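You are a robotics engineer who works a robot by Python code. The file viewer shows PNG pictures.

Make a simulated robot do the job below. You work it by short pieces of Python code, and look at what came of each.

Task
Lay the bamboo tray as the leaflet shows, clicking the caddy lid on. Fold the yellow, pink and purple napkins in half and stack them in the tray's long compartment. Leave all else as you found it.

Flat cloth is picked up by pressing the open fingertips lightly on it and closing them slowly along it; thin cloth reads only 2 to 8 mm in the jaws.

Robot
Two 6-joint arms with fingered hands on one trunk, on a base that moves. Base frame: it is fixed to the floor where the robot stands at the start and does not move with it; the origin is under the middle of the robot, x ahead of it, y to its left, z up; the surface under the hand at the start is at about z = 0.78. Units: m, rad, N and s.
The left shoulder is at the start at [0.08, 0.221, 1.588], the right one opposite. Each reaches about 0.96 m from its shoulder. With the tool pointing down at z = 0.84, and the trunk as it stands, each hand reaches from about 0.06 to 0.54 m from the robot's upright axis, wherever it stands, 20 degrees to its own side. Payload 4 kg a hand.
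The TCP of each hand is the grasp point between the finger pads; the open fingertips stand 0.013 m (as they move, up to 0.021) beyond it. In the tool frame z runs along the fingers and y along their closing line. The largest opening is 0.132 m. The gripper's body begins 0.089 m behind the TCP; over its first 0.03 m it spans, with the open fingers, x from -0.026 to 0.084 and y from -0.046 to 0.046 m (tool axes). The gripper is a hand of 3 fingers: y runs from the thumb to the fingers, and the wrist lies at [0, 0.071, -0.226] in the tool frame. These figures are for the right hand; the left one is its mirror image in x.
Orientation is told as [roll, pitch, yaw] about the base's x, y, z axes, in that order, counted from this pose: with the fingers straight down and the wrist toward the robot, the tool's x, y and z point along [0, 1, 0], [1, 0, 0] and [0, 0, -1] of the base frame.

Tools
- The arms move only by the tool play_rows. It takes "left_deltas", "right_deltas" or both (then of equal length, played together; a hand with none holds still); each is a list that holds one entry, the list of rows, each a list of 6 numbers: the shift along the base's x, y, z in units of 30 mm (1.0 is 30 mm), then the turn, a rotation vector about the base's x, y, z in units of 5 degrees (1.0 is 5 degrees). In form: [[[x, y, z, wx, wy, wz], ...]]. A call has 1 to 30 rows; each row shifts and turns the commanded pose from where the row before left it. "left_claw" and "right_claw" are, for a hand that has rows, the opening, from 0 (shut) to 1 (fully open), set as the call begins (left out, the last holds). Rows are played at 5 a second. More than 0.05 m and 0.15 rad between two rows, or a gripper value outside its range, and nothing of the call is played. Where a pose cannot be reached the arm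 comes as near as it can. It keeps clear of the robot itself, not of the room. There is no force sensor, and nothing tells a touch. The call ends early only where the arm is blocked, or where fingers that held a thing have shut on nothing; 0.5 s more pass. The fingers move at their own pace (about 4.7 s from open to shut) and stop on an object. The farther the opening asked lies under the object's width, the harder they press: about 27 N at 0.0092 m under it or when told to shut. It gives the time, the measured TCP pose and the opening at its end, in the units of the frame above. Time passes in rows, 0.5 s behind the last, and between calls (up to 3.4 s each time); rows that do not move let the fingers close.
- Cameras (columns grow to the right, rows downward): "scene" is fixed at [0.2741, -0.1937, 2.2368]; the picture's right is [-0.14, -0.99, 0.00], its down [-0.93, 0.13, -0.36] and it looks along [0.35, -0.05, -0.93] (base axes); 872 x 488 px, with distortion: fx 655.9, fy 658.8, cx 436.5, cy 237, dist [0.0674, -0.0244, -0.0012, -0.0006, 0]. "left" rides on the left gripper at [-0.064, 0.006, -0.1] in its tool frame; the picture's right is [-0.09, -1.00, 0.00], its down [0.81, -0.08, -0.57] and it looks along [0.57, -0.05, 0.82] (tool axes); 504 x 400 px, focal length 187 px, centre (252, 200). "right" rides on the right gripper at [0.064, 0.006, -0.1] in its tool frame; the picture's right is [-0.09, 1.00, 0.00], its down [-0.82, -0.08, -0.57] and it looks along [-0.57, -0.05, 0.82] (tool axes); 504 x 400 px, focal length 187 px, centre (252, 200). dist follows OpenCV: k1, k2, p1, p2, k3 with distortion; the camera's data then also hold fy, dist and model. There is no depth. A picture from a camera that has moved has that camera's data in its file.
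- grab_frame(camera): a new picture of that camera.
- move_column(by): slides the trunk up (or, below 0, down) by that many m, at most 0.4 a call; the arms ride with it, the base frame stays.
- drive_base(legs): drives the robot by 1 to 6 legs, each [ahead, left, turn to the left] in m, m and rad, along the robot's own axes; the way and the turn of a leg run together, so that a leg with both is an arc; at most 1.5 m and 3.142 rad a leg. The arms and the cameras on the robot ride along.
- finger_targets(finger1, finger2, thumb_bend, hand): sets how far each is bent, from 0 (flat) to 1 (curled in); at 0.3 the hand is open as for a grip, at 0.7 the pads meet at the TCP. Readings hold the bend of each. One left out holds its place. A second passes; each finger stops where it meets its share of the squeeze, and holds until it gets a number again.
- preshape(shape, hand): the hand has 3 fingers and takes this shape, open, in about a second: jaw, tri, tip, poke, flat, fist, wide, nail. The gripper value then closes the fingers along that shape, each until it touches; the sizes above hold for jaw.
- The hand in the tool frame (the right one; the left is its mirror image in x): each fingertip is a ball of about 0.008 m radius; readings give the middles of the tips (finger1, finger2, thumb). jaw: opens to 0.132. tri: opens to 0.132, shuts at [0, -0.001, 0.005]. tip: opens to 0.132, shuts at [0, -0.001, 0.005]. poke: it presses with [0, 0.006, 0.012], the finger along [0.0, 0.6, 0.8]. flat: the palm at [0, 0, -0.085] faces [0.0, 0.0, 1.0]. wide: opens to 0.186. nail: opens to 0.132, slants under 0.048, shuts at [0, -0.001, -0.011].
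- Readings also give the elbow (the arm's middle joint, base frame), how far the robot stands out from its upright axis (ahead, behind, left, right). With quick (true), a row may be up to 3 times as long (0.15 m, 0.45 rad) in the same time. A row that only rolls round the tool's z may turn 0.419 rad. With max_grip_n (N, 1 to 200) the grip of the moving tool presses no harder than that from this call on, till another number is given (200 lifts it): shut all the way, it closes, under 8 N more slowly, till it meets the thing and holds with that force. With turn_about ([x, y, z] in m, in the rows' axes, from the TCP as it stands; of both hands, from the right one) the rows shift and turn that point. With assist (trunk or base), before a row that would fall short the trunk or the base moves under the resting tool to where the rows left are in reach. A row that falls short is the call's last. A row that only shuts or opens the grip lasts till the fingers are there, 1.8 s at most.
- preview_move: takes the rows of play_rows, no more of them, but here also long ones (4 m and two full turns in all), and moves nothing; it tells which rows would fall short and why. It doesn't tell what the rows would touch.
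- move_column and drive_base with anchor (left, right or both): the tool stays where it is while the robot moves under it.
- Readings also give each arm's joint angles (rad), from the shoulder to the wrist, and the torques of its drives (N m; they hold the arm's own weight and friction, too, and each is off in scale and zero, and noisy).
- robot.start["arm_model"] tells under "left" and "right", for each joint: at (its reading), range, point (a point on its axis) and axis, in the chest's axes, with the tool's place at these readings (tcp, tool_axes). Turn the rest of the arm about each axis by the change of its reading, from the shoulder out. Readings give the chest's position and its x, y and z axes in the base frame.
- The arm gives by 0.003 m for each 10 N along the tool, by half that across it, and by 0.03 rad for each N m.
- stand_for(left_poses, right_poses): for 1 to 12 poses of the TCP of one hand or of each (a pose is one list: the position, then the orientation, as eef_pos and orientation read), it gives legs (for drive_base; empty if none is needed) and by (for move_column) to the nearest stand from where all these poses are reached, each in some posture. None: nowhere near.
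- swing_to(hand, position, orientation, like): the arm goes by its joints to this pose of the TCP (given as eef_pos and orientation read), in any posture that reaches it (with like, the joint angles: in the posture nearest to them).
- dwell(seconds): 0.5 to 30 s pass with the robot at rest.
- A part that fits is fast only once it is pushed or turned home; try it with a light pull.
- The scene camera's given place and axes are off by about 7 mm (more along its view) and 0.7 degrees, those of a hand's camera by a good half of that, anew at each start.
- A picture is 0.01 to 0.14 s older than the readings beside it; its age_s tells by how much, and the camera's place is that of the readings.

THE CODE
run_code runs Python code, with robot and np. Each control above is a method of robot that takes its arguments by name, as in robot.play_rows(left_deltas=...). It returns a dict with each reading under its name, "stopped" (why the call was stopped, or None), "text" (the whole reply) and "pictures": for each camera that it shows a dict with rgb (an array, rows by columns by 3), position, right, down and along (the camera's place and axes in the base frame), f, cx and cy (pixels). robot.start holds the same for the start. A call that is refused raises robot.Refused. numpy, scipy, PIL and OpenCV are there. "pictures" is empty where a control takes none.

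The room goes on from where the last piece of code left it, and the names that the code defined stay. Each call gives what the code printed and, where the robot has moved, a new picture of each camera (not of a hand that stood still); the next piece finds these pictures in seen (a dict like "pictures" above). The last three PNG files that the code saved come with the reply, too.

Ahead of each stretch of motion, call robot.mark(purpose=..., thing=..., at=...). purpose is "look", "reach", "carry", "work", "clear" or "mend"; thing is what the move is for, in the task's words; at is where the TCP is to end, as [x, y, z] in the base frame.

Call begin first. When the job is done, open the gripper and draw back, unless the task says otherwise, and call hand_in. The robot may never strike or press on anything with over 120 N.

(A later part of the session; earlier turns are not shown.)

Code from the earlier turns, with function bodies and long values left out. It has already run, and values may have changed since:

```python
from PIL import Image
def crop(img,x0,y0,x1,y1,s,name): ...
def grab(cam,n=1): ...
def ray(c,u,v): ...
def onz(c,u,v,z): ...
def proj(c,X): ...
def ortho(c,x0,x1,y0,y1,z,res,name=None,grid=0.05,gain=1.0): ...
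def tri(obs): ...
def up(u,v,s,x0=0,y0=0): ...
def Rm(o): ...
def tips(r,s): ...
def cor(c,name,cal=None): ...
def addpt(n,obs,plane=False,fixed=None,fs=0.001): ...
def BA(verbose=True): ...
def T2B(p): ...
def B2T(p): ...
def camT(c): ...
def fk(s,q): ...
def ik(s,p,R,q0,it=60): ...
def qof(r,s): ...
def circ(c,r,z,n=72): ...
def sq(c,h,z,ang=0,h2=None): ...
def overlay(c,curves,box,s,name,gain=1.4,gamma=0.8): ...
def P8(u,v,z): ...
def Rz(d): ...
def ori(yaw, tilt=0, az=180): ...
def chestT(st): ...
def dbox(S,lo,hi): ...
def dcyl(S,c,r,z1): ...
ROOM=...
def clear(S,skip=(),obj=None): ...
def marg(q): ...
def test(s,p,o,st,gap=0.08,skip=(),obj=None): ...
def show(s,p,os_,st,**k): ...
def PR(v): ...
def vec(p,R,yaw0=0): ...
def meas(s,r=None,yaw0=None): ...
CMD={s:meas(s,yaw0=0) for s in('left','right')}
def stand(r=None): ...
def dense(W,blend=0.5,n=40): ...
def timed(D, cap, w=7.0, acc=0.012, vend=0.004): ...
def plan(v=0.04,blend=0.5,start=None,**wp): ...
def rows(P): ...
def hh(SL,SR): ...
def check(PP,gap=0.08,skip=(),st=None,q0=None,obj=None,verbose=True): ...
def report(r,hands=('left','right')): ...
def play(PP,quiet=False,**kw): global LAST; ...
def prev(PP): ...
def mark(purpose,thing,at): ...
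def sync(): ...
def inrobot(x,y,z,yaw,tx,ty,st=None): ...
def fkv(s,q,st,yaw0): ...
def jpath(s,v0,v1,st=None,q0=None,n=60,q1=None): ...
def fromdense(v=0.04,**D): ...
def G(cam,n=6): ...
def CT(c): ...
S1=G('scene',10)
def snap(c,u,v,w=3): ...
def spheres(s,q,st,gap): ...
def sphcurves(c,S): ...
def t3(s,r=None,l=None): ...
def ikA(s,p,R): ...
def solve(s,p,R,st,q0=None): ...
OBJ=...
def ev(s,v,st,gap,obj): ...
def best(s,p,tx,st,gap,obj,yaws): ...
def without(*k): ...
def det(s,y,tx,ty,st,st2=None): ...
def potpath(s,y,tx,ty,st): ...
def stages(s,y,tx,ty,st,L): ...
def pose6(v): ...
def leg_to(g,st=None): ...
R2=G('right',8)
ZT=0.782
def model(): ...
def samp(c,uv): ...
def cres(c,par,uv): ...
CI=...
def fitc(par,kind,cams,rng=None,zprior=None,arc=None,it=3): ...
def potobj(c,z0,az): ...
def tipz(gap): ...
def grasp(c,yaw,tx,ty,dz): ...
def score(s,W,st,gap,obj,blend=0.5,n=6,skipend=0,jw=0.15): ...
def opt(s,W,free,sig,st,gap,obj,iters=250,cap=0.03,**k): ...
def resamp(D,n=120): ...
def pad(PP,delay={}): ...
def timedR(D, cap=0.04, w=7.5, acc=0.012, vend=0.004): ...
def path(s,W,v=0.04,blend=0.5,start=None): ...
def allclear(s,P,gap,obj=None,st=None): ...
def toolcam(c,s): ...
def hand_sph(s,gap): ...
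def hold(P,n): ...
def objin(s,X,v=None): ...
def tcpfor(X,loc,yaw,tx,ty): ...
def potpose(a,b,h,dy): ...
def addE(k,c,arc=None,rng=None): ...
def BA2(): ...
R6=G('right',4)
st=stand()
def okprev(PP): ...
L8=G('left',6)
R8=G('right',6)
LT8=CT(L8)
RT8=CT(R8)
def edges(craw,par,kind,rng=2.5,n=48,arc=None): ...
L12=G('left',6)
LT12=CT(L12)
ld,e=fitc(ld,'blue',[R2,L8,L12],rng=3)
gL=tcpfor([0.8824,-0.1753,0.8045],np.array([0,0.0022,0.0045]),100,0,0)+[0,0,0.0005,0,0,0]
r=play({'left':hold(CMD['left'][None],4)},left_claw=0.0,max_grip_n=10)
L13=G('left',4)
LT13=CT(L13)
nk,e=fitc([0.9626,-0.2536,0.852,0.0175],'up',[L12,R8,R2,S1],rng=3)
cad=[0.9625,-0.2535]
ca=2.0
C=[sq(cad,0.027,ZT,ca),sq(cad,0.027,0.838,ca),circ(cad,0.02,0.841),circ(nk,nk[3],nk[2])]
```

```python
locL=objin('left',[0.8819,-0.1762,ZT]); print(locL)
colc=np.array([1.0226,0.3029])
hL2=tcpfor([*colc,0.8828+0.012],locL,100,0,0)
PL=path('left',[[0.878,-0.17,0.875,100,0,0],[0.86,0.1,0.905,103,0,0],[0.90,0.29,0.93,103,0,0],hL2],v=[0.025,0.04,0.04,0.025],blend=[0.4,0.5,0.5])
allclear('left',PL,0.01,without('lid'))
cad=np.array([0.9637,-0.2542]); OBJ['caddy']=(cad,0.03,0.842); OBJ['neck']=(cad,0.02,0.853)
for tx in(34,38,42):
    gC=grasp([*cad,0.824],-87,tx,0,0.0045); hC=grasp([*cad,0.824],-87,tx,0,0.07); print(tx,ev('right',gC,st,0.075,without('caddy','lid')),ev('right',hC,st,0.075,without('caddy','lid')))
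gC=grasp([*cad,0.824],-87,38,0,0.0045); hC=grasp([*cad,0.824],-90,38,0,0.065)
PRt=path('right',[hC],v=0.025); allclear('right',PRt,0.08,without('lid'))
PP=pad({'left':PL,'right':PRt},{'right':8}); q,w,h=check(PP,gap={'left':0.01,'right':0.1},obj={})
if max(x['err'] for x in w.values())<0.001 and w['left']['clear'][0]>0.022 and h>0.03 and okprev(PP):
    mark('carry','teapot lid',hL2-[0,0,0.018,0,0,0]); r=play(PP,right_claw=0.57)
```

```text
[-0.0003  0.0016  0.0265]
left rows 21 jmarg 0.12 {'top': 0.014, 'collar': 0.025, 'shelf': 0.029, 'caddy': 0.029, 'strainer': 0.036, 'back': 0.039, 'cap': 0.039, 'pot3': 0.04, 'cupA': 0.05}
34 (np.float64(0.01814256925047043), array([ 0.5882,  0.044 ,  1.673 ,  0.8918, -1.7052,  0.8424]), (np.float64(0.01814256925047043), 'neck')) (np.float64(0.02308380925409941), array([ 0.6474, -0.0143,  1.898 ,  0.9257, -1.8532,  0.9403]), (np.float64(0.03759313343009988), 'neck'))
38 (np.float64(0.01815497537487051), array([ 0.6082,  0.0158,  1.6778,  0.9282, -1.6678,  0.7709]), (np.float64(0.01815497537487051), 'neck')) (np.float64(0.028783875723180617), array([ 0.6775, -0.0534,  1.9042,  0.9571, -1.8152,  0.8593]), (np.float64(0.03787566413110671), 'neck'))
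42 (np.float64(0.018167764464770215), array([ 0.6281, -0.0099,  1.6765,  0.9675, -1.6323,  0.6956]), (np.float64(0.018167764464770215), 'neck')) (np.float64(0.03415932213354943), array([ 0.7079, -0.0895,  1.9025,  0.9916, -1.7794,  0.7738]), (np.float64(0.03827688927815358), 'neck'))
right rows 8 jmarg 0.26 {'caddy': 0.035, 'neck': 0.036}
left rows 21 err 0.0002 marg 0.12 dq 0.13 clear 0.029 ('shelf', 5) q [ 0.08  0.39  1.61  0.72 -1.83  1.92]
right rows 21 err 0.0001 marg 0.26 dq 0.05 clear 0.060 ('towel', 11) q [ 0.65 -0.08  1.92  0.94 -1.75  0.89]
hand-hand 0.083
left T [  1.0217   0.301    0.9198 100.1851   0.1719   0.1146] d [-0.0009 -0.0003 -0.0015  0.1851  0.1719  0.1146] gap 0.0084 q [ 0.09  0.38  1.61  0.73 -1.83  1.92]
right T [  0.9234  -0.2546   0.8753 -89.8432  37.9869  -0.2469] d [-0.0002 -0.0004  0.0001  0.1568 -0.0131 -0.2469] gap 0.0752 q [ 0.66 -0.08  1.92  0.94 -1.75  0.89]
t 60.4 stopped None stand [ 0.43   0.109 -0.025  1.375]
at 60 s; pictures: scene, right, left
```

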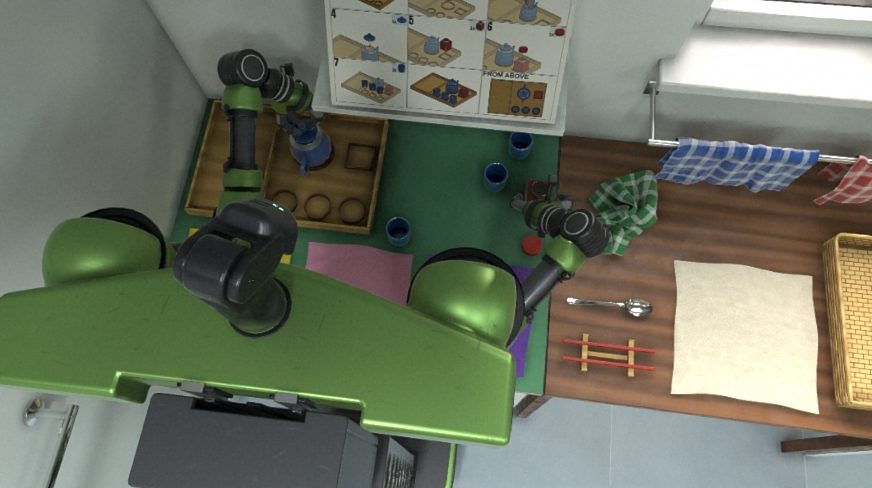

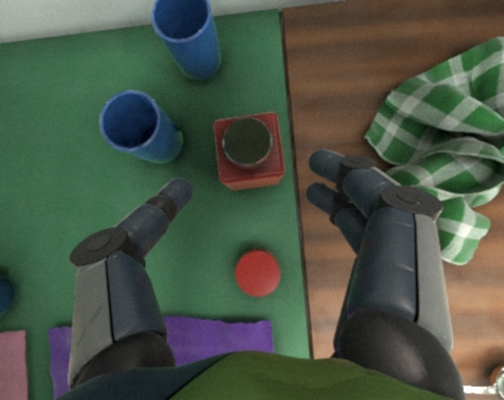

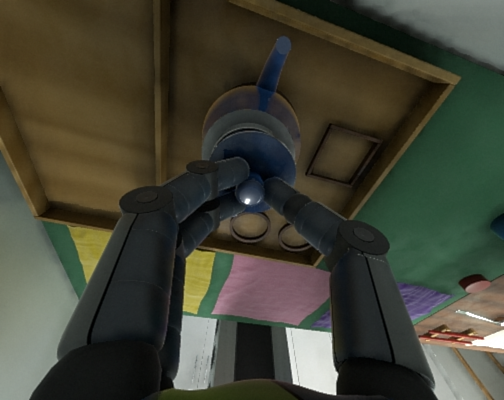

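```python
L14=G('left',6);R14=G('right',6);S14=G('scene',6)
v=meas('left'); Xl=PR(v)[0]+PR(v)[1]@locL; print(Xl)
C=[circ(Xl,0.0315,Xl[2]+0.0064),circ(colc,0.0285,0.8828),circ(colc,0.0385,0.8708)]
overlay(CT(L14),C,(195,95,315,225),9,'a.png',2.6)
overlay(CT(S14),C,(275,105,345,180),13,'b.png',1.8)
C=[sq(cad,0.0272,ZT,3),sq(cad,0.0272,0.839,3),circ(cad,0.0175,0.8524),circ(CI['cap'],0.0238,0.794)]
overlay(CT(R14),C,(195,100,305,310),5,'c.png',1.6)
```

```text
[1.0216 0.3025 0.8933]
at 60 s; pictures: a.png, b.png, c.png
```

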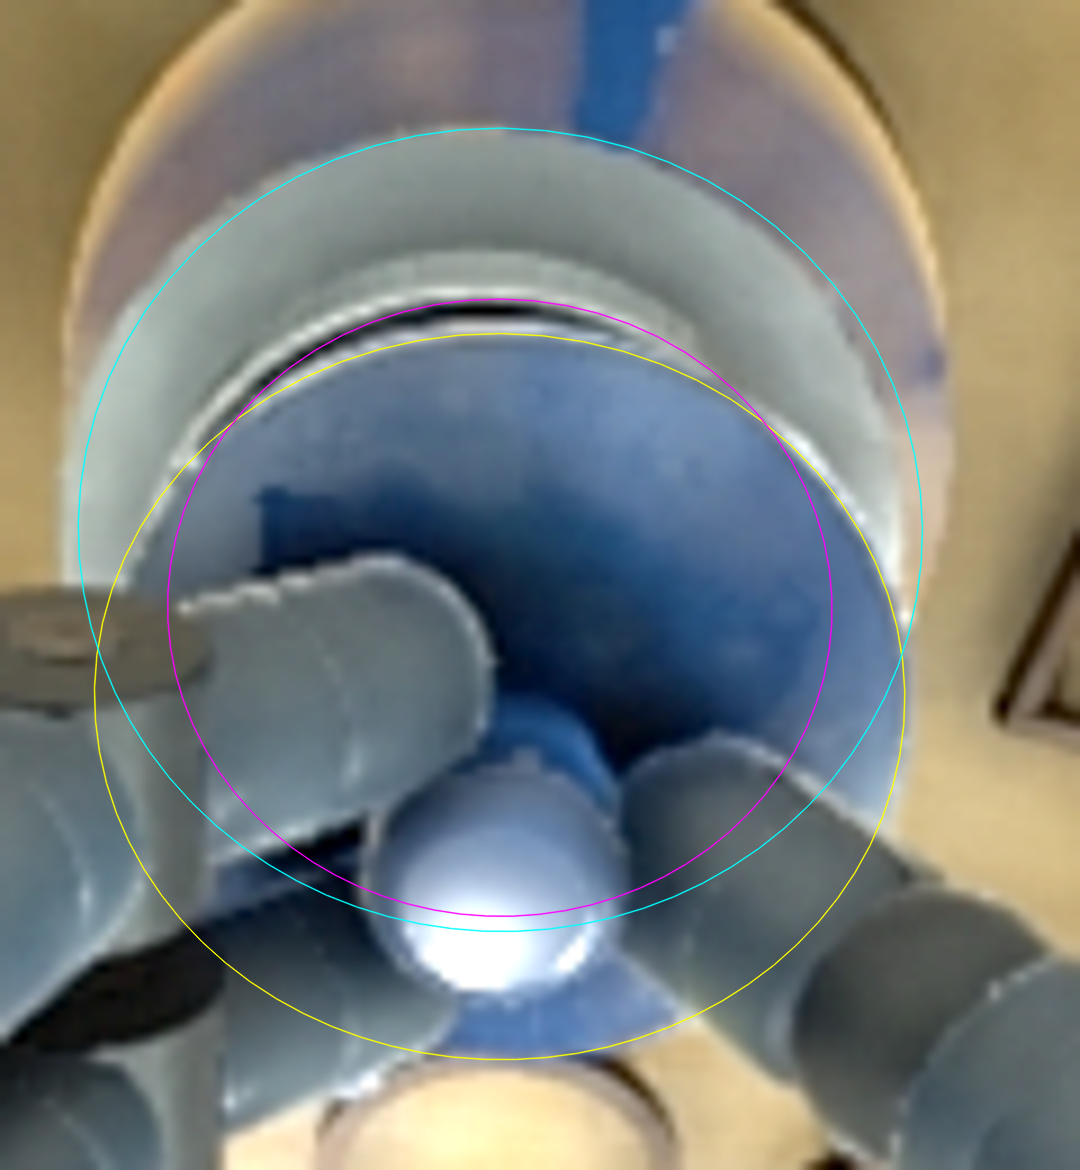

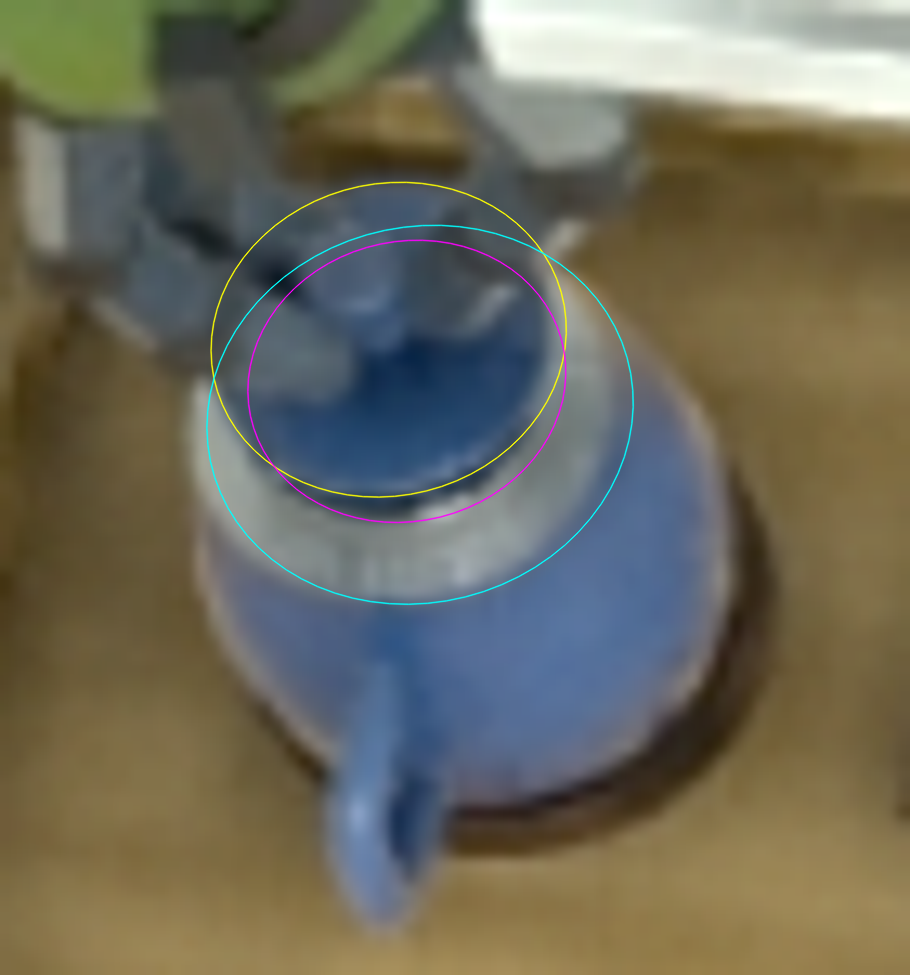

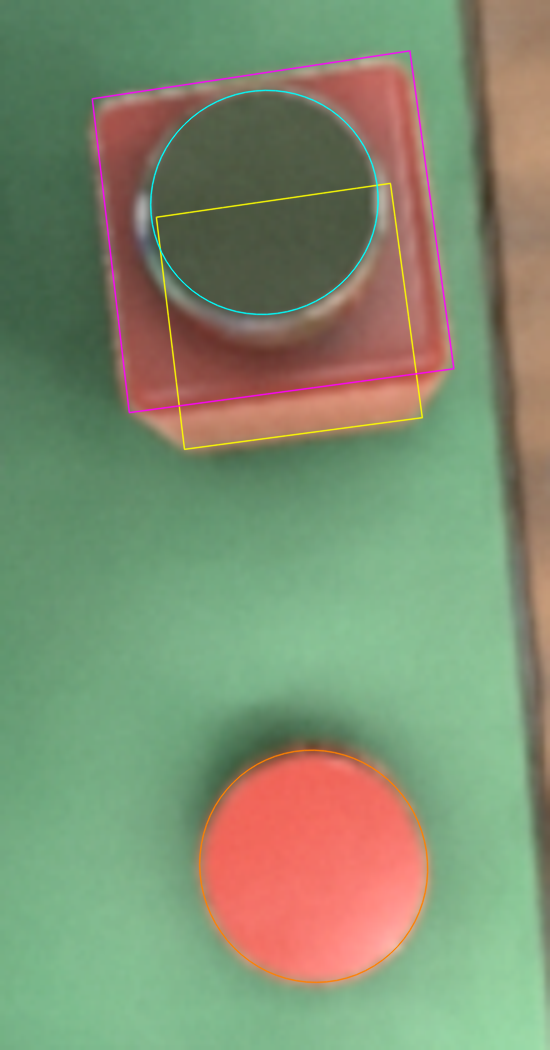

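```python
pL=CMD['left']+[0.0005,0.0022,0,0,0,0]; pL[2]=0.905
r=play({'left':path('left',[pL+[0,0,0.011,0,0,0],pL],v=[0.005,0.004],blend=0.3)}); print(r['left_joint torques'],r['left_fingertips'])
L15=G('left',4);S15=G('scene',6)
v=meas('left'); Xl=PR(v)[0]+PR(v)[1]@locL; print(Xl); colc=np.array([1.023,0.3048])
C=[circ(Xl,0.0315,Xl[2]+0.0064),circ(colc,0.0385,0.8708)]
overlay(CT(L15),C,(195,95,315,225),8,'a.png',2.6)
overlay(CT(S15),C,(275,105,345,180),12,'b.png',1.8)
```

```text
left T [  1.0226   0.3029   0.9053 100.1852   0.1146   0.1146] d [-0.0005 -0.0006  0.0003  0.1852  0.1146  0.1146] gap 0.008 q [ 0.09  0.37  1.58  0.72 -1.8   1.89]
t 61.6 stopped None stand [ 0.43   0.109 -0.025  1.375]
[0.02, 14.12, 0.93, 7.88, 0.27, 0.29, 0.05] [[-0.0119, 0.0124, 0.005], [0.0117, 0.0105, 0.0046], [-0.0004, -0.0126, 0.0041]]
[1.0226 0.3044 0.8788]
at 62 s; pictures: scene, left, a.png, b.png
```

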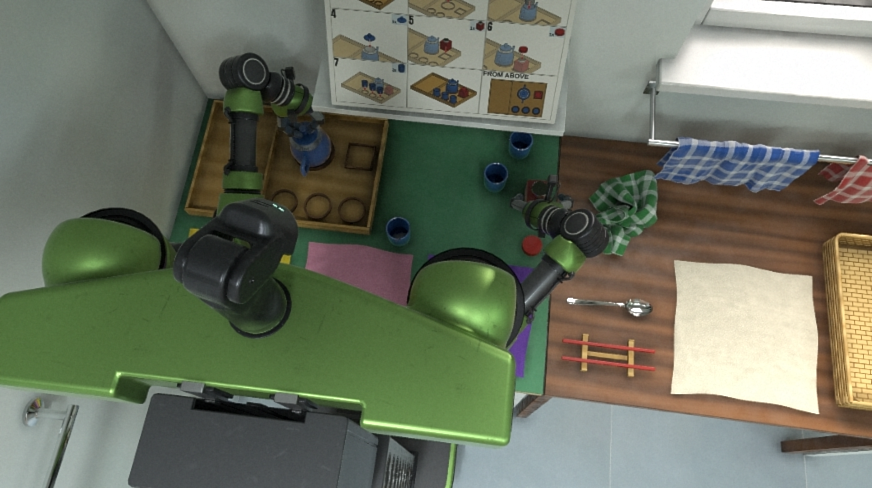

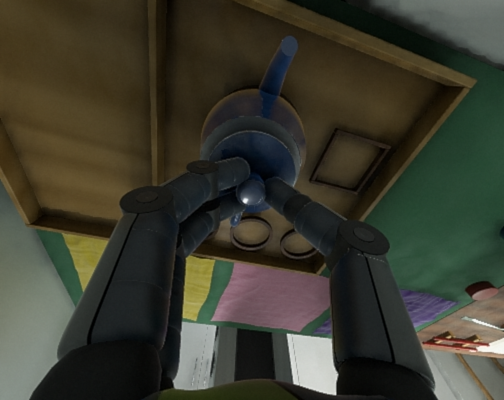

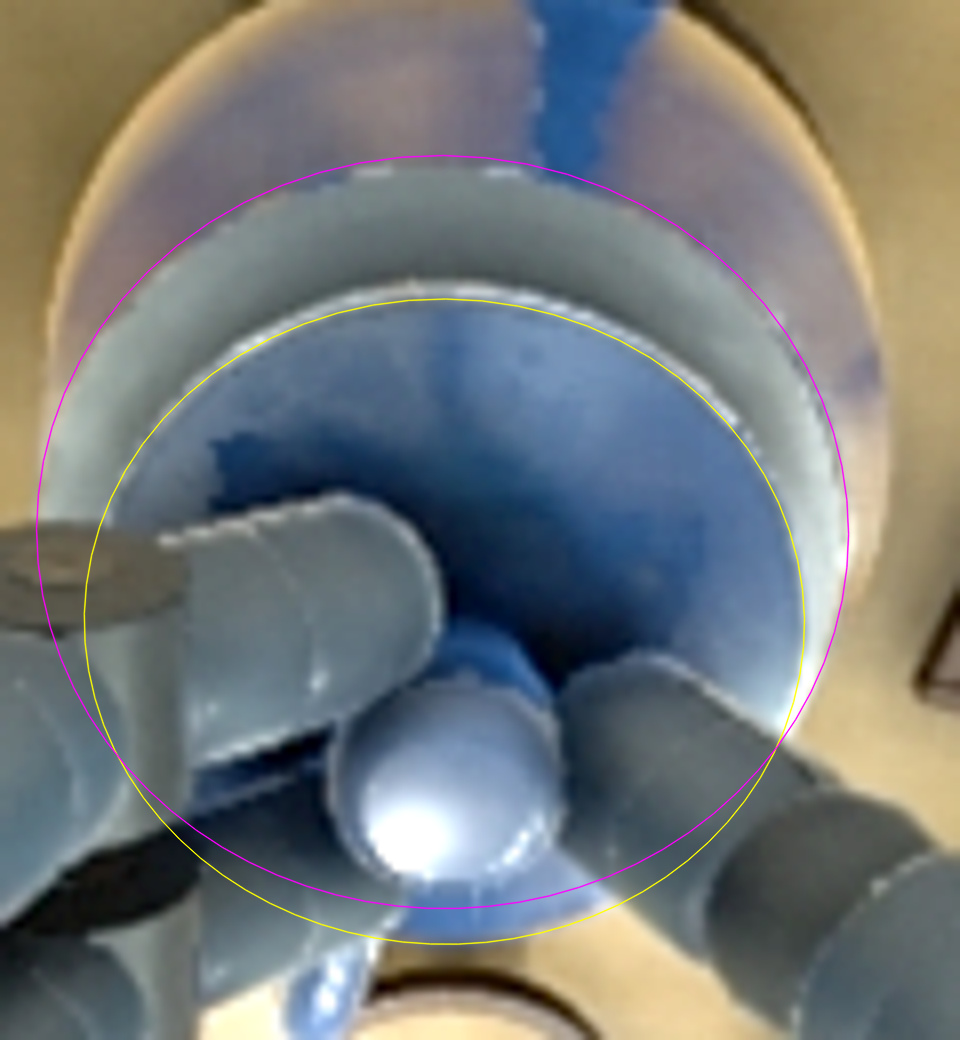

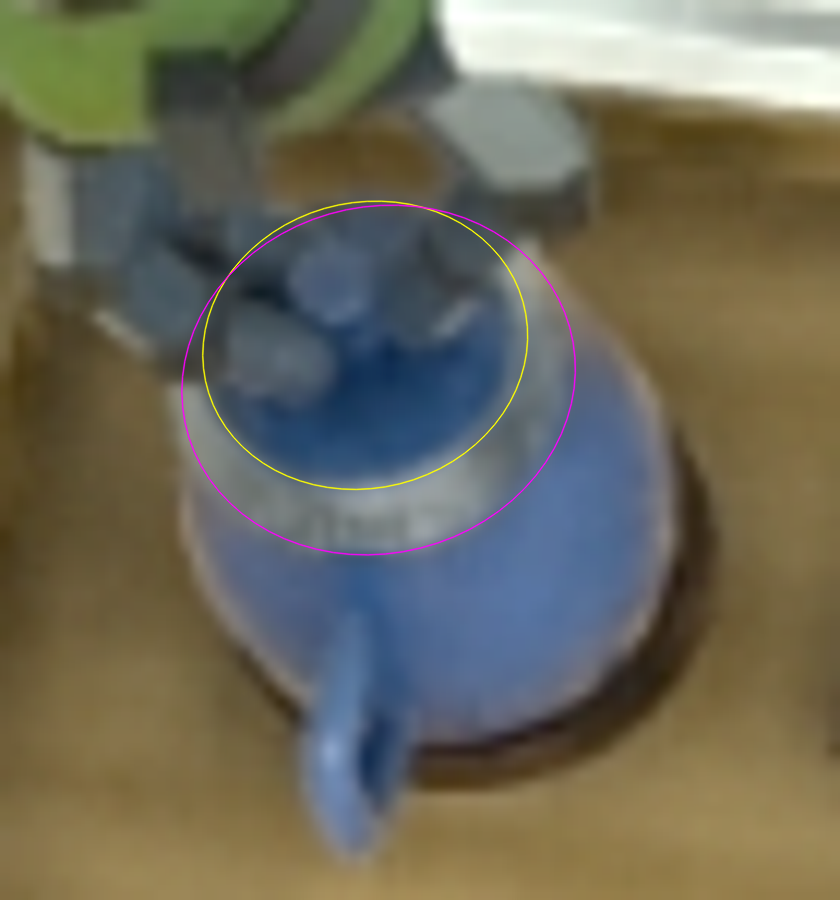

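```python
OBJ['lid']=([1.0226,0.3044],0.032,0.892); OBJ['knob']=([1.0226,0.3044],0.009,0.909)
g0=CMD['left'].copy(); g1=g0+[0,0,0.001,0,0,0]
parkL=np.array([0.93,0.37,0.95,108,-15,0])
PL=path('left',[g1+[0,0,0.04,0,0,0],parkL],v=[0.015,0.03],start=g1); PL=np.vstack([g0,g1,g1,g1,PL]); allclear('left',PL,0.04)
gC=grasp([0.9635,-0.2541,0.824],-87,38,0,0.0045)
PRt=path('right',[gC],v=0.011); allclear('right',PRt,0.075)
PP=pad({'left':PL,'right':PRt}); q,w,h=check(PP,gap={'left':0.06,'right':0.075},obj={})
if max(x['err'] for x in w.values())<0.001:
    mark('reach','tea caddy',gC); r=play(PP,left_claw=0.48)
    r=play({'right':hold(CMD['right'][None],4)},right_claw=0.0,max_grip_n=14); print(r['right_fingertips'])
```

```text
left rows 12 jmarg 0.14 {'lid': -0.0, 'collar': 0.009, 'knob': 0.013, 'strainer': 0.02, 'pot3': 0.024, 'pot2': 0.037, 'back': 0.038}
right rows 6 jmarg 0.26 {'caddy': 0.008, 'neck': 0.017, 'top': 0.026, 'cupB': 0.032}
left rows 12 err 0.0001 marg 0.14 dq 0.13 clear 0.038 ('back', 1) q [ 0.25  0.04  2.14  0.7  -1.81  1.84]
right rows 12 err 0.0002 marg 0.26 dq 0.04 clear 0.066 ('table', 6) q [ 0.61  0.01  1.68  0.93 -1.67  0.77]
hand-hand 0.242
left T [  0.9294   0.3697   0.9488 108.0002 -15.0114   0.1739] d [-0.0006 -0.0003 -0.0012  0.0002 -0.0114  0.1739] gap 0.0628 q [ 0.26  0.04  2.15  0.71 -1.8   1.84]
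right T [  0.9606  -0.2553   0.8275 -86.8854  37.8152  -0.    ] d [-0.0001 -0.001  -0.      0.1146 -0.1848 -0.    ] gap 0.0752 q [ 0.61  0.01  1.68  0.93 -1.67  0.77]
t 64.5 stopped None stand [ 0.43   0.109 -0.025  1.375]
right T [  0.9606  -0.2552   0.8274 -86.8854  37.8152  -0.    ] d [-0.0001 -0.0009 -0.0001  0.1146 -0.1848 -0.    ] gap 0.0516 q [ 0.61  0.01  1.68  0.93 -1.67  0.77]
t 66.4 stopped None stand [ 0.43   0.109 -0.025  1.375]
[[0.0119, 0.0328, 0.0046], [-0.0125, 0.0329, 0.0049], [-0.0001, -0.0346, 0.0038]]
at 66 s; pictures: scene, right, left
```

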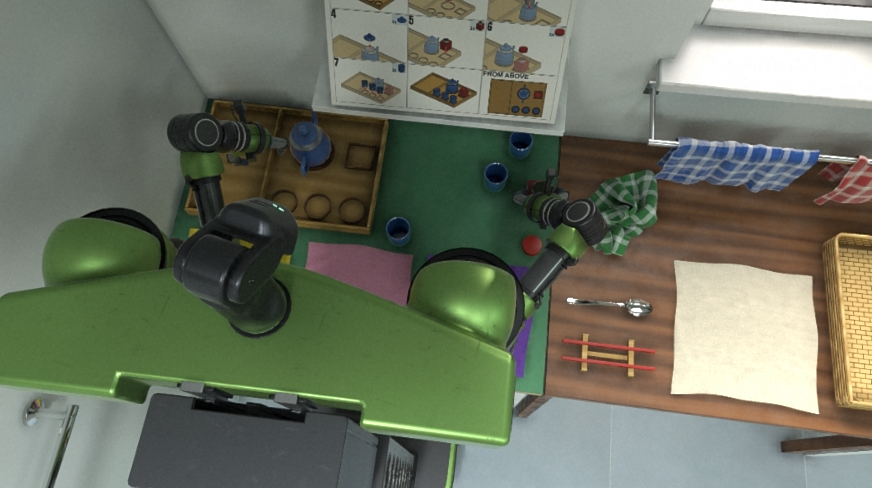

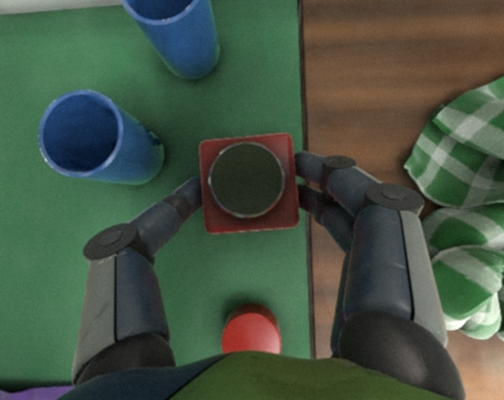

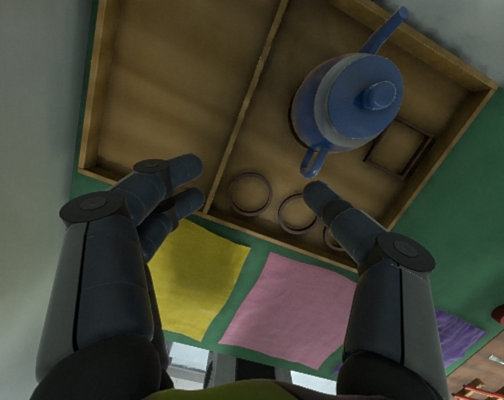

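```python
R16=G('right',4);L16=G('left',4); RT16=CT(R16)
nk2,e=fitc([0.9637,-0.2542,0.8524,0.0175],'up',[R16],rng=3,zprior=(0.8524,1e-5)); print(nk2,e)
_=ortho(RT16,0.92,1.01,-0.30,-0.21,0.838,0.00012,'a.png',grid=0.01,gain=1.6)
ldp,e=fitc([1.0226,0.3044,0.8855,0.0315],'down',[L16],rng=3,zprior=(0.8855,1e-5))
overlay(CT(L16),[circ([1.0226,0.3044],0.0315,0.8855),circ([1.0226,0.3044],0.0385,0.871),circ([1.0226,0.3044],0.008,0.907)],(280,0,440,190),6,'b.png',2.4)
g0=CMD['right'].copy(); locC=objin('right',[nk2[0],nk2[1],ZT]); print(locC)
def cadpose(a,b,h,y=-90): return tcpfor([a,b,ZT+h],locC,y,g0[4],g0[5])
hC2=cadpose(1.024,0.1855,0.024,-90)
PRt=path('right',[cadpose(0.955,-0.252,0.03,-88),cadpose(0.915,-0.16,0.045),cadpose(0.96,0.05,0.045),cadpose(1.022,0.18,0.045),hC2],v=[0.015,0.03,0.04,0.04,0.012])
OBJ.pop('caddy');OBJ.pop('neck'); allclear('right',PRt,0.052); q,w,h=check({'right':PRt},gap=0.06,obj={})
Xc=np.array([PR(v)[0]+PR(v)[1]@locC for v in PRt]); print('to cupB',min(np.hypot(*(Xc[:,:2]-CI['cupB'][:2]).T)),Xc[::2].round(3))
```

```text
[ 0.963  -0.2551  0.8524  0.0178] [(48, 0.2)]
[-0.026   0.0001  0.0373]
right rows 19 jmarg 0.31 {'pot2': 0.022, 'strainer': 0.023, 'tray': 0.024, 'pot': 0.024, 'pot3': 0.025, 'top': 0.026, 'lid': 0.029, 'collar': 0.031, 'cupB': 0.036}
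right rows 19 err 0.0002 marg 0.31 dq 0.14 clear 0.066 ('table', 0) q [-0.54  0.15  1.59  0.4  -0.89  1.75]
hand-hand 0.085
to cupB 0.07292015196000447 [[ 0.963 -0.254  0.782]
 [ 0.956 -0.25   0.804]
 [ 0.941 -0.219  0.817]
 [ 0.926 -0.164  0.824]
 [ 0.93  -0.096  0.827]
 [ 0.945 -0.02   0.827]
 [ 0.967  0.054  0.827]
 [ 0.996  0.125  0.827]
 [ 1.015  0.165  0.824]
 [ 1.023  0.183  0.815]]
at 66 s; pictures: a.png, b.png
```

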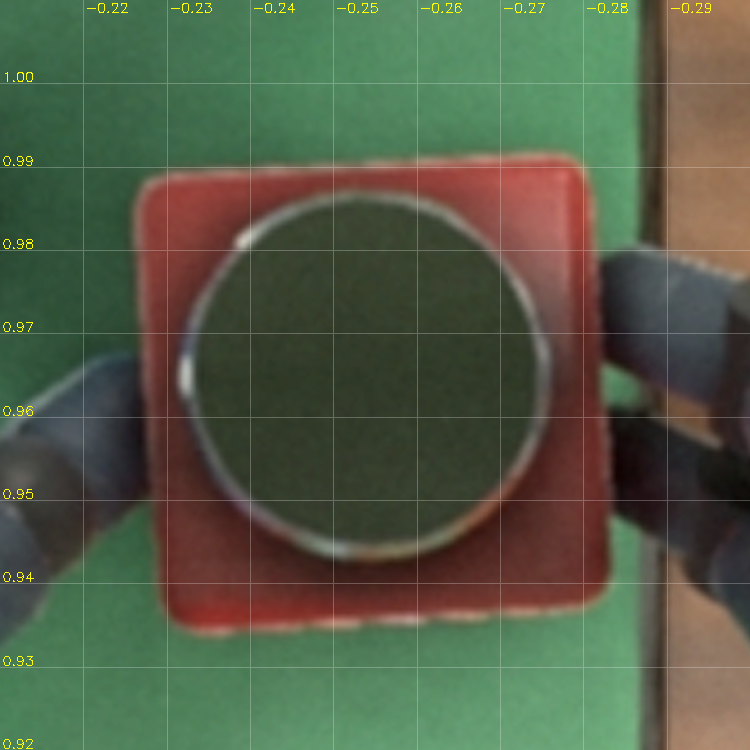

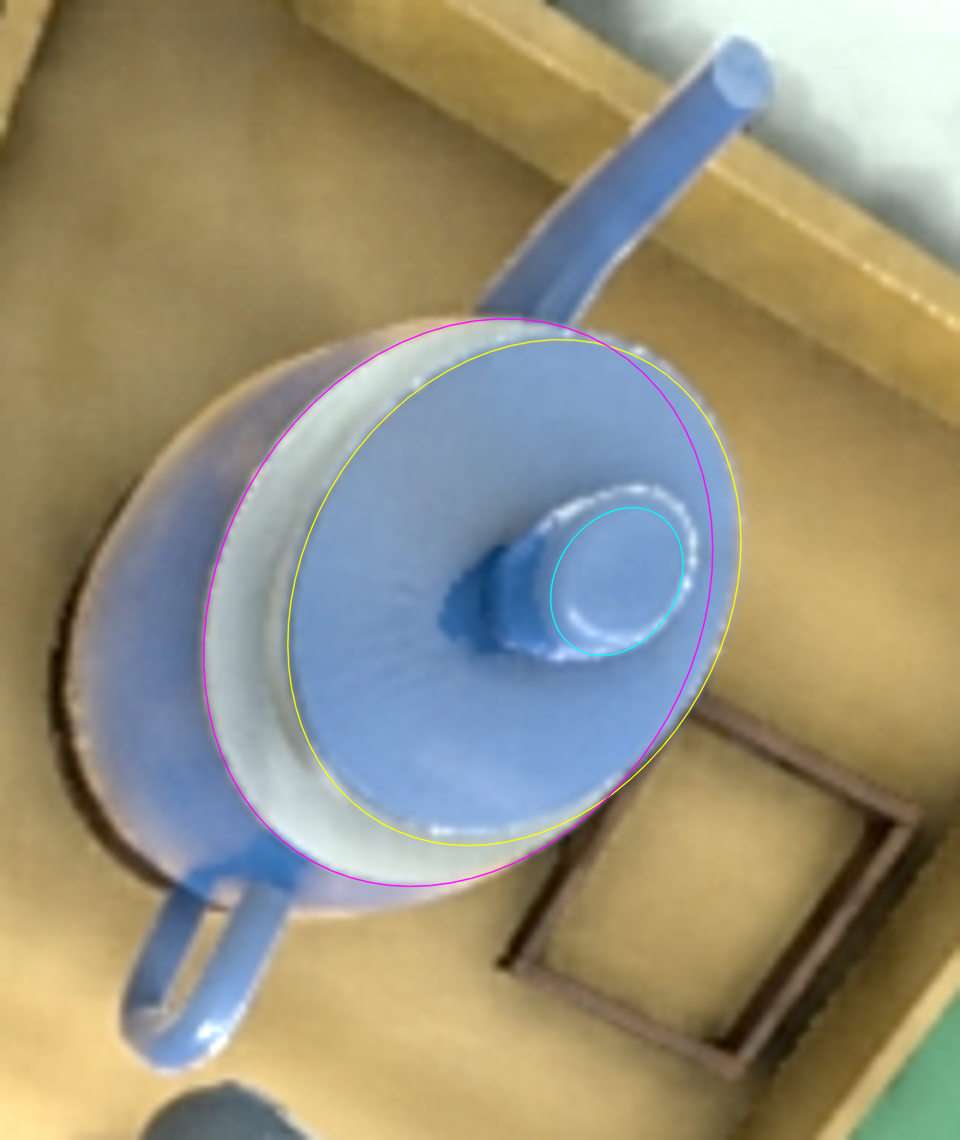

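```python
mark('carry','tea caddy',hC2-[0,0,0.015,0,0,0]); r=play({'right':PRt})
R17=G('right',6);S17=G('scene',6)
v=meas('right'); Xc=PR(v)[0]+PR(v)[1]@locC; print(Xc, fitc([Xc[0],Xc[1],Xc[2]+0.0704,0.0178],'up',[R17],rng=3,zprior=(Xc[2]+0.0704,1e-5)))
A=[ortho(CT(c),0.98,1.07,0.14,0.23,0.796,0.00018,grid=0.01,gain=g) for c,g in((R6,2.0),(L14,2.6),(L15,2.6))]
Image.fromarray(np.hstack(A)).save('a.png')
overlay(CT(S17),[sq(Xc,0.0272,Xc[2]),sq([1.024,0.1855],0.0295,0.797)],(335,125,390,185),14,'b.png',1.8)
```

```text
right T [  1.0218   0.1854   0.8508 -89.8827  37.987   -0.1234] d [ 0.0003 -0.0002 -0.0006  0.1173 -0.013  -0.1234] gap 0.0512 q [-0.55  0.15  1.59  0.4  -0.89  1.75]
t 70.7 stopped None stand [ 0.43   0.109 -0.025  1.375]
[1.0243 0.1852 0.8054] (array([1.0238, 0.1851, 0.8758, 0.018 ]), [(48, 0.11)])
at 71 s; pictures: scene, right, a.png, b.png
```

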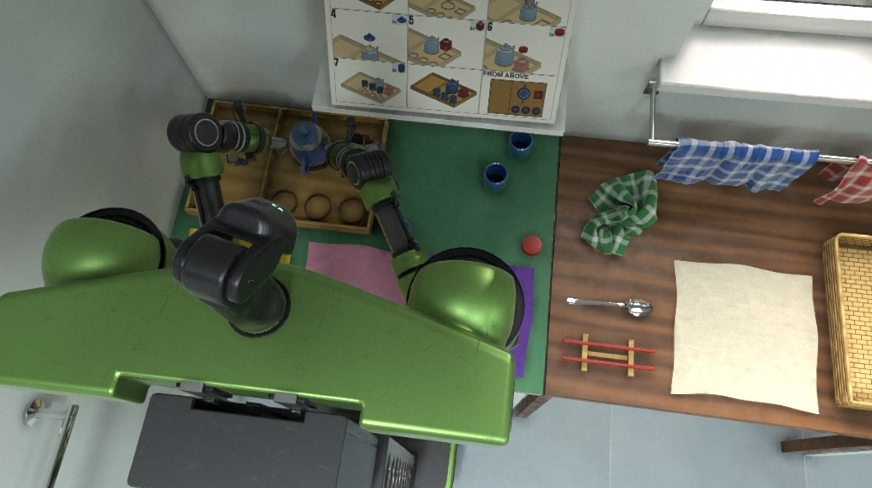

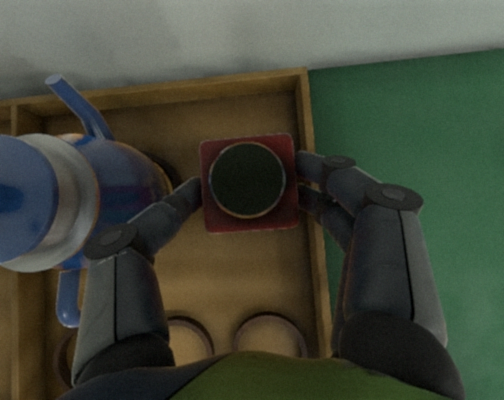

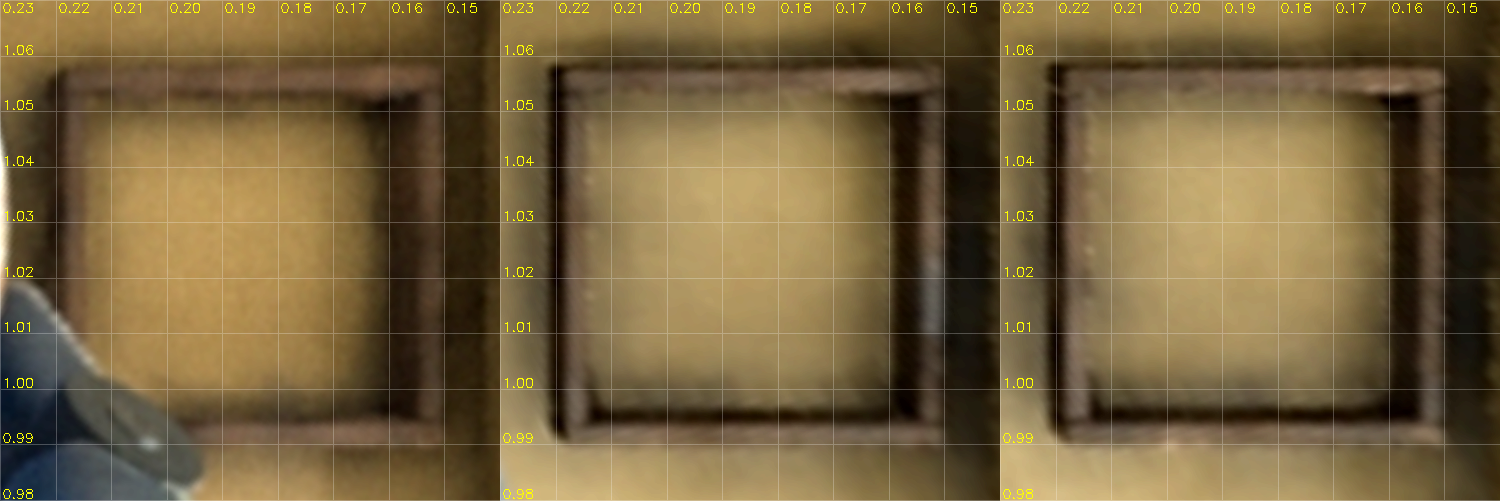

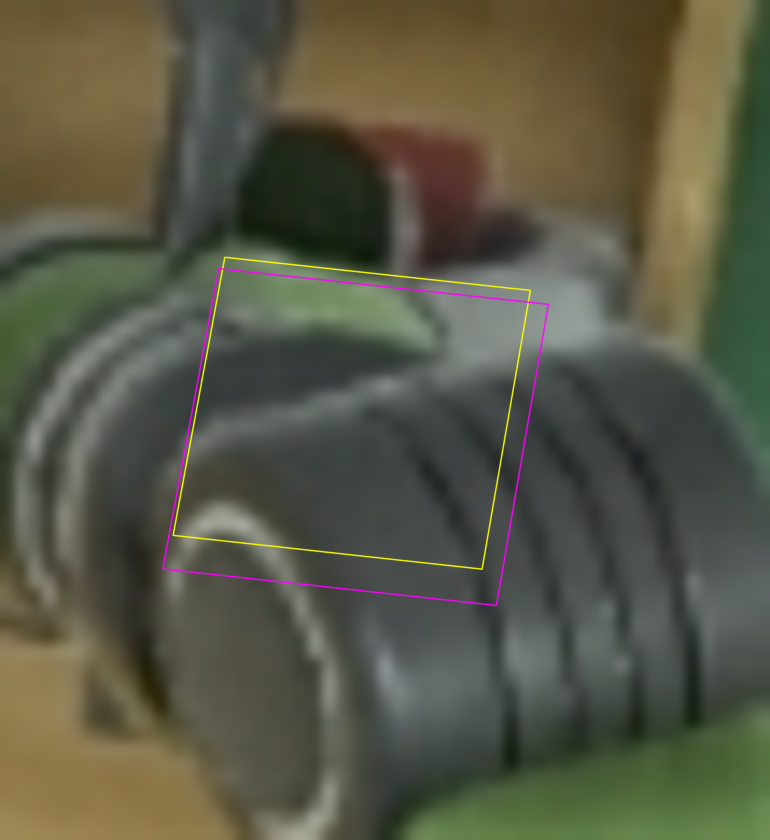

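```python
r=play({'right':path('right',[cadpose(1.024,0.185,0.008,-90)],v=0.004)}); print(r['right_joint torques'])
v=meas('right'); Xc=PR(v)[0]+PR(v)[1]@locC; print(Xc)
R18=G('right',4); nk3,e=fitc([Xc[0],Xc[1],Xc[2]+0.0704,0.0178],'up',[R18],rng=3,zprior=(Xc[2]+0.0704,1e-5)); print(nk3,e)
```

```text
right T [  1.0222   0.185    0.8369 -89.8825  38.1016  -0.1235] d [ 0.0007 -0.      0.0015  0.1175  0.1016 -0.1235] gap 0.0512 q [-0.55  0.15  1.55  0.42 -0.86  1.73]
t 72.0 stopped None stand [ 0.43   0.109 -0.025  1.375]
[-0.69, 16.8, -0.93, 7.08, 0.22, 0.61, -0.02]
[1.0248 0.1849 0.7915]
[1.0246 0.185  0.8619 0.0181] [(48, 0.11)]
at 72 s; pictures: scene, right
```

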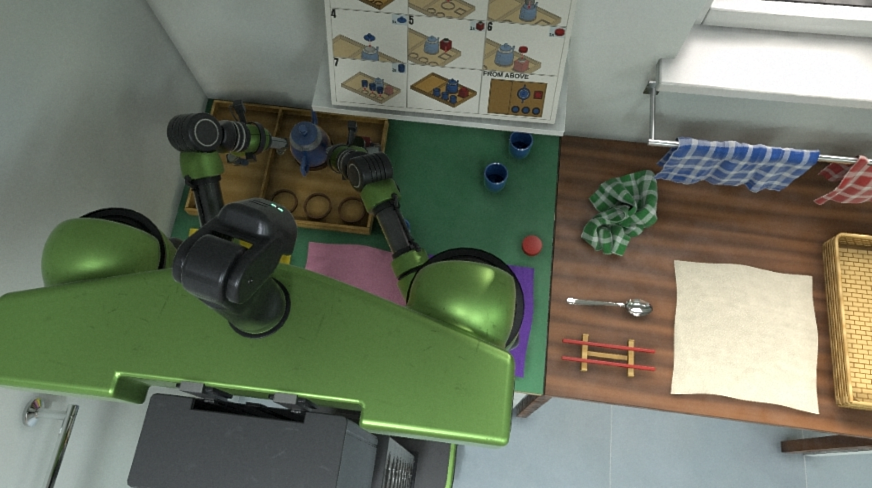

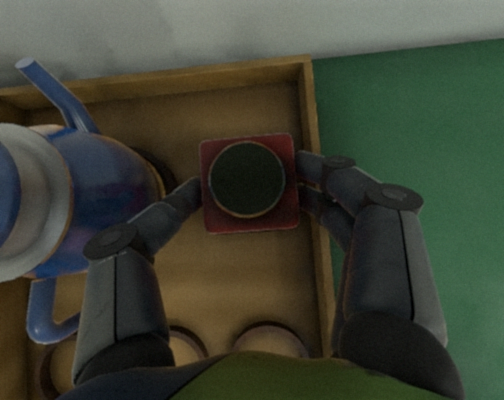

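```python
st=stand()
def shelfgap(v,st=st,s='left'):
    q,e=solve(s,*PR(v),st)
    if e>0: return -1,0,0
    S=spheres(s,q,st,0.045); d=dbox(S,*ROOM['shelf']); return round(float(d.min()),4),int(d.argmin()),round(float(marg(q)),2)
for yoff in(0,-0.016):
  for tx in(0,-6,-10):
    for ty in(0,3):
        o=[(shelfgap(tcpfor([1.0246,0.185,0.873],np.array([0,yoff,0.0045]),y,tx,ty)),y) for y in range(50,125,10)]
        o=[x for x in o if x[0][2]>0.08]; print(yoff,tx,ty,sorted(o,reverse=True)[:2])
for z in(1.30,1.45):
    s2=(*st[:3],z); print(z,[(shelfgap(tcpfor([1.0246,0.185,0.873],np.array([0,-0.016,0.0045]),y,-6,0),s2),y) for y in range(60,115,10)])
ST=CT(S14)
ql,_=solve('left',*PR([1.0217,0.301,0.9198,100.185,0.17,0.11]),st)
overlay(ST,sphcurves(ST,spheres('left',ql,st,0.01)[18:]),(200,35,340,175),7,'a.png',1.7)
overlay(ST,[],(200,35,340,175),7,'b.png',1.7)
```

```text
0 0 0 [((-0.0054, 43, 0.5), 110), ((-0.0063, 43, 0.31), 90)]
0 0 3 [((0.0066, 43, 0.32), 90), ((0.0059, 43, 0.22), 80)]
0 -6 0 [((-0.0022, 43, 0.17), 70), ((-0.0033, 43, 0.27), 80)]
0 -6 3 [((0.0107, 43, 0.17), 70), ((0.01, 43, 0.27), 80)]
0 -10 0 [((0.005, 43, 0.11), 60), ((0.0037, 43, 0.21), 70)]
0 -10 3 [((0.0167, 42, 0.1), 60), ((0.0165, 42, 0.2), 70)]
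-0.016 0 0 [((0.0086, 43, 0.29), 90), ((0.0077, 43, 0.2), 80)]
-0.016 0 3 [((0.0197, 42, 0.3), 90), ((0.0193, 42, 0.4), 100)]
-0.016 -6 0 [((0.0121, 42, 0.16), 70), ((0.012, 43, 0.25), 80)]
-0.016 -6 3 [((0.022, 42, 0.25), 80), ((0.0217, 42, 0.15), 70)]
-0.016 -10 0 [((0.0166, 42, 0.09), 60), ((0.0165, 42, 0.19), 70)]
-0.016 -10 3 [((0.0268, 42, 0.19), 70), ((0.0263, 42, 0.09), 60)]
1.3 [((-1, 0, 0), 60), ((0.0087, 42, 0.01), 70), ((0.009, 42, 0.11), 80), ((0.0086, 42, 0.2), 90), ((0.0022, 43, 0.29), 100), ((-0.0056, 43, 0.37), 110)]
1.45 [((0.0109, 43, 0.23), 60), ((0.0131, 43, 0.32), 70), ((0.0126, 43, 0.41), 80), ((0.0095, 43, 0.51), 90), ((0.0045, 43, 0.62), 100), ((0.0008, 43, 0.72), 110)]
at 72 s; pictures: a.png, b.png
```

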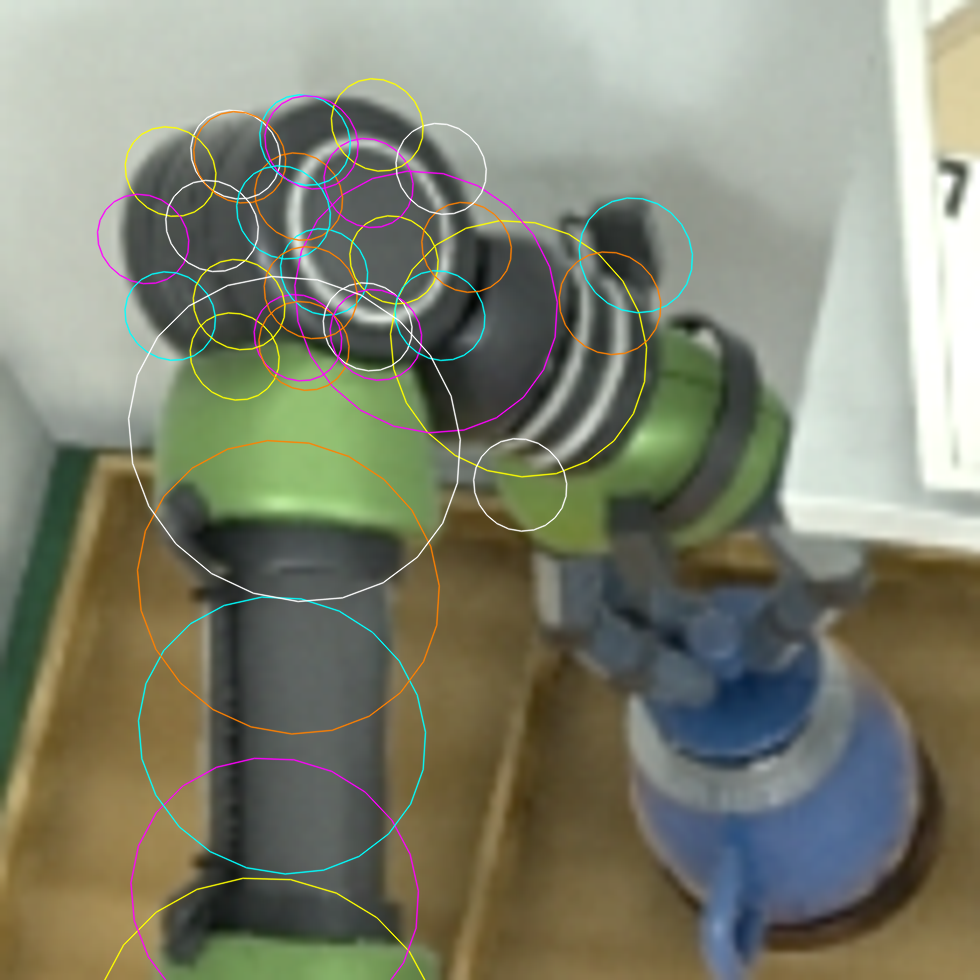

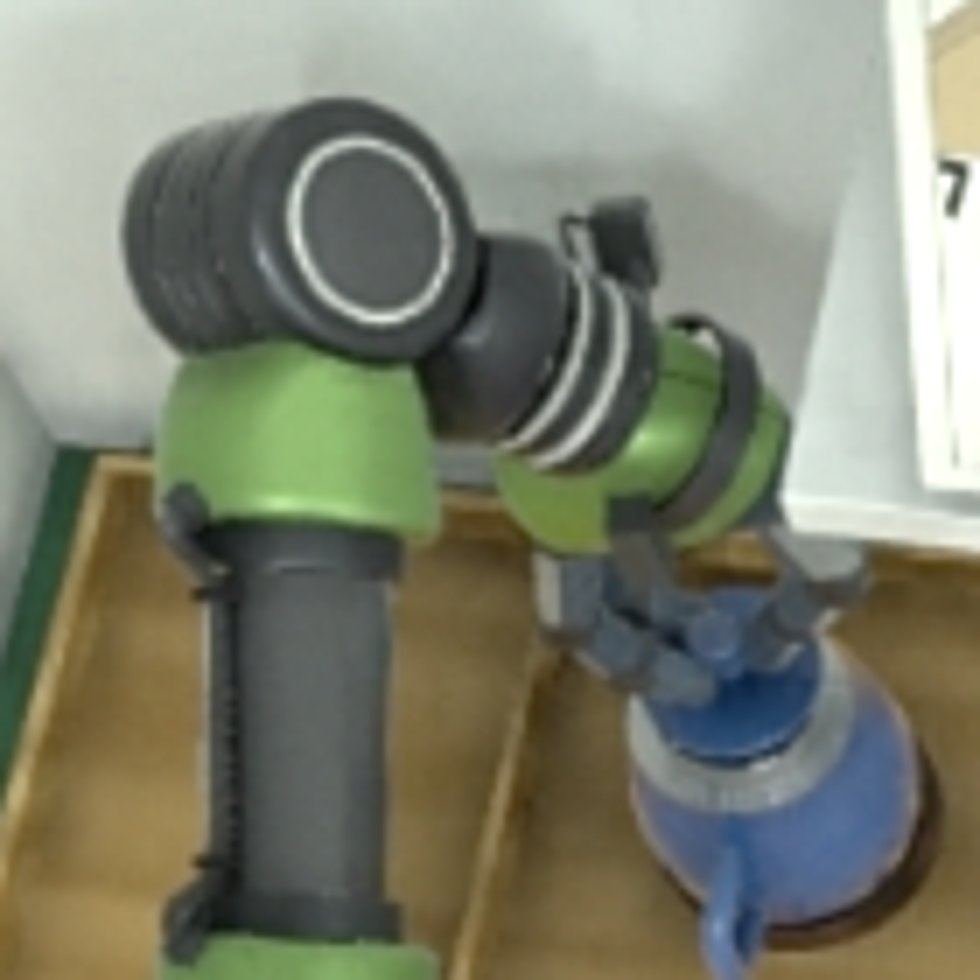

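```python
cadc=np.array([1.0246,0.185]); OBJ['caddy']=(cadc,0.03,0.851); OBJ['neck']=(cadc,0.02,0.863)
g0=CMD['right'].copy(); g1=g0+[0,0,0.0015,0,0,0]; w1=g1.copy(); w1[:3]-=PR(g0)[1][:,2]*0.065
parkR=np.array([0.83,-0.46,0.95,-128,38,0])
PRt=path('right',[w1,[0.93,-0.1,0.92,-100,38,0],parkR],v=[0.02,0.045,0.045],start=g1,blend=[0.4,0.5]); PRt=np.vstack([g0,g1,g1,PRt]); allclear('right',PRt[3:],0.07)
capc=np.array([0.8448,-0.2514]); YO=-0.016
oc=(80,-5,-0.5)
gK=tcpfor([*capc,ZT+0.0085],np.array([0,YO,0.0045]),*oc); hK=gK+[0,0,0.035,0,0,0]
PL=path('left',[[0.85,0.27,0.94,103,-15,0],[0.83,-0.02,0.90,92,-8,0],hK+[0,0.02,0.025,0,0,0],hK],v=[0.04,0.045,0.045,0.02]); allclear('left',PL,0.065)
for dl in(6,8,10):
    PP=pad({'left':PL,'right':PRt},{'left':dl}); q,w,h=check(PP,gap={'left':0.07,'right':0.07},obj={})
ql,_=solve('left',*PR(gK),st); print(ql,hh(spheres('left',ql,st,0.1),spheres('right',q['right'],st,0.07)))
```

```text
right rows 21 jmarg 0.30 {'caddy': 0.005, 'tray': 0.007, 'pot': 0.01, 'pot2': 0.014, 'neck': 0.015, 'strainer': 0.019, 'pot3': 0.02, 'lid': 0.026, 'collar': 0.028, 'top': 0.035, 'knob': 0.049, 'handle': 0.05}
left rows 19 jmarg 0.20 {'cap': 0.022, 'top': 0.034, 'cupA': 0.048}
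left rows 25 err 0.0001 marg 0.20 dq 0.17 clear 0.064 ('shelf', 21) q [-0.98  0.64  0.92  0.48 -1.03  2.21]
right rows 25 err 0.0002 marg 0.30 dq 0.14 clear 0.062 ('towel', 23) q [ 1.08  0.01  2.05  0.9  -1.71  1.2 ]
hand-hand 0.078
left rows 27 err 0.0001 marg 0.20 dq 0.17 clear 0.064 ('shelf', 23) q [-0.98  0.64  0.92  0.48 -1.03  2.21]
right rows 27 err 0.0002 marg 0.30 dq 0.14 clear 0.062 ('towel', 23) q [ 1.08  0.01  2.05  0.9  -1.71  1.2 ]
hand-hand 0.078
left rows 29 err 0.0001 marg 0.20 dq 0.17 clear 0.064 ('shelf', 25) q [-0.98  0.64  0.92  0.48 -1.03  2.21]
right rows 29 err 0.0002 marg 0.30 dq 0.14 clear 0.062 ('towel', 23) q [ 1.08  0.01  2.05  0.9  -1.71  1.2 ]
hand-hand 0.078
[-0.9801  0.6692  0.7645  0.5155 -0.9213  2.1376] 0.12330925127511248
at 72 s; pictures: none, as the robot has not moved
```

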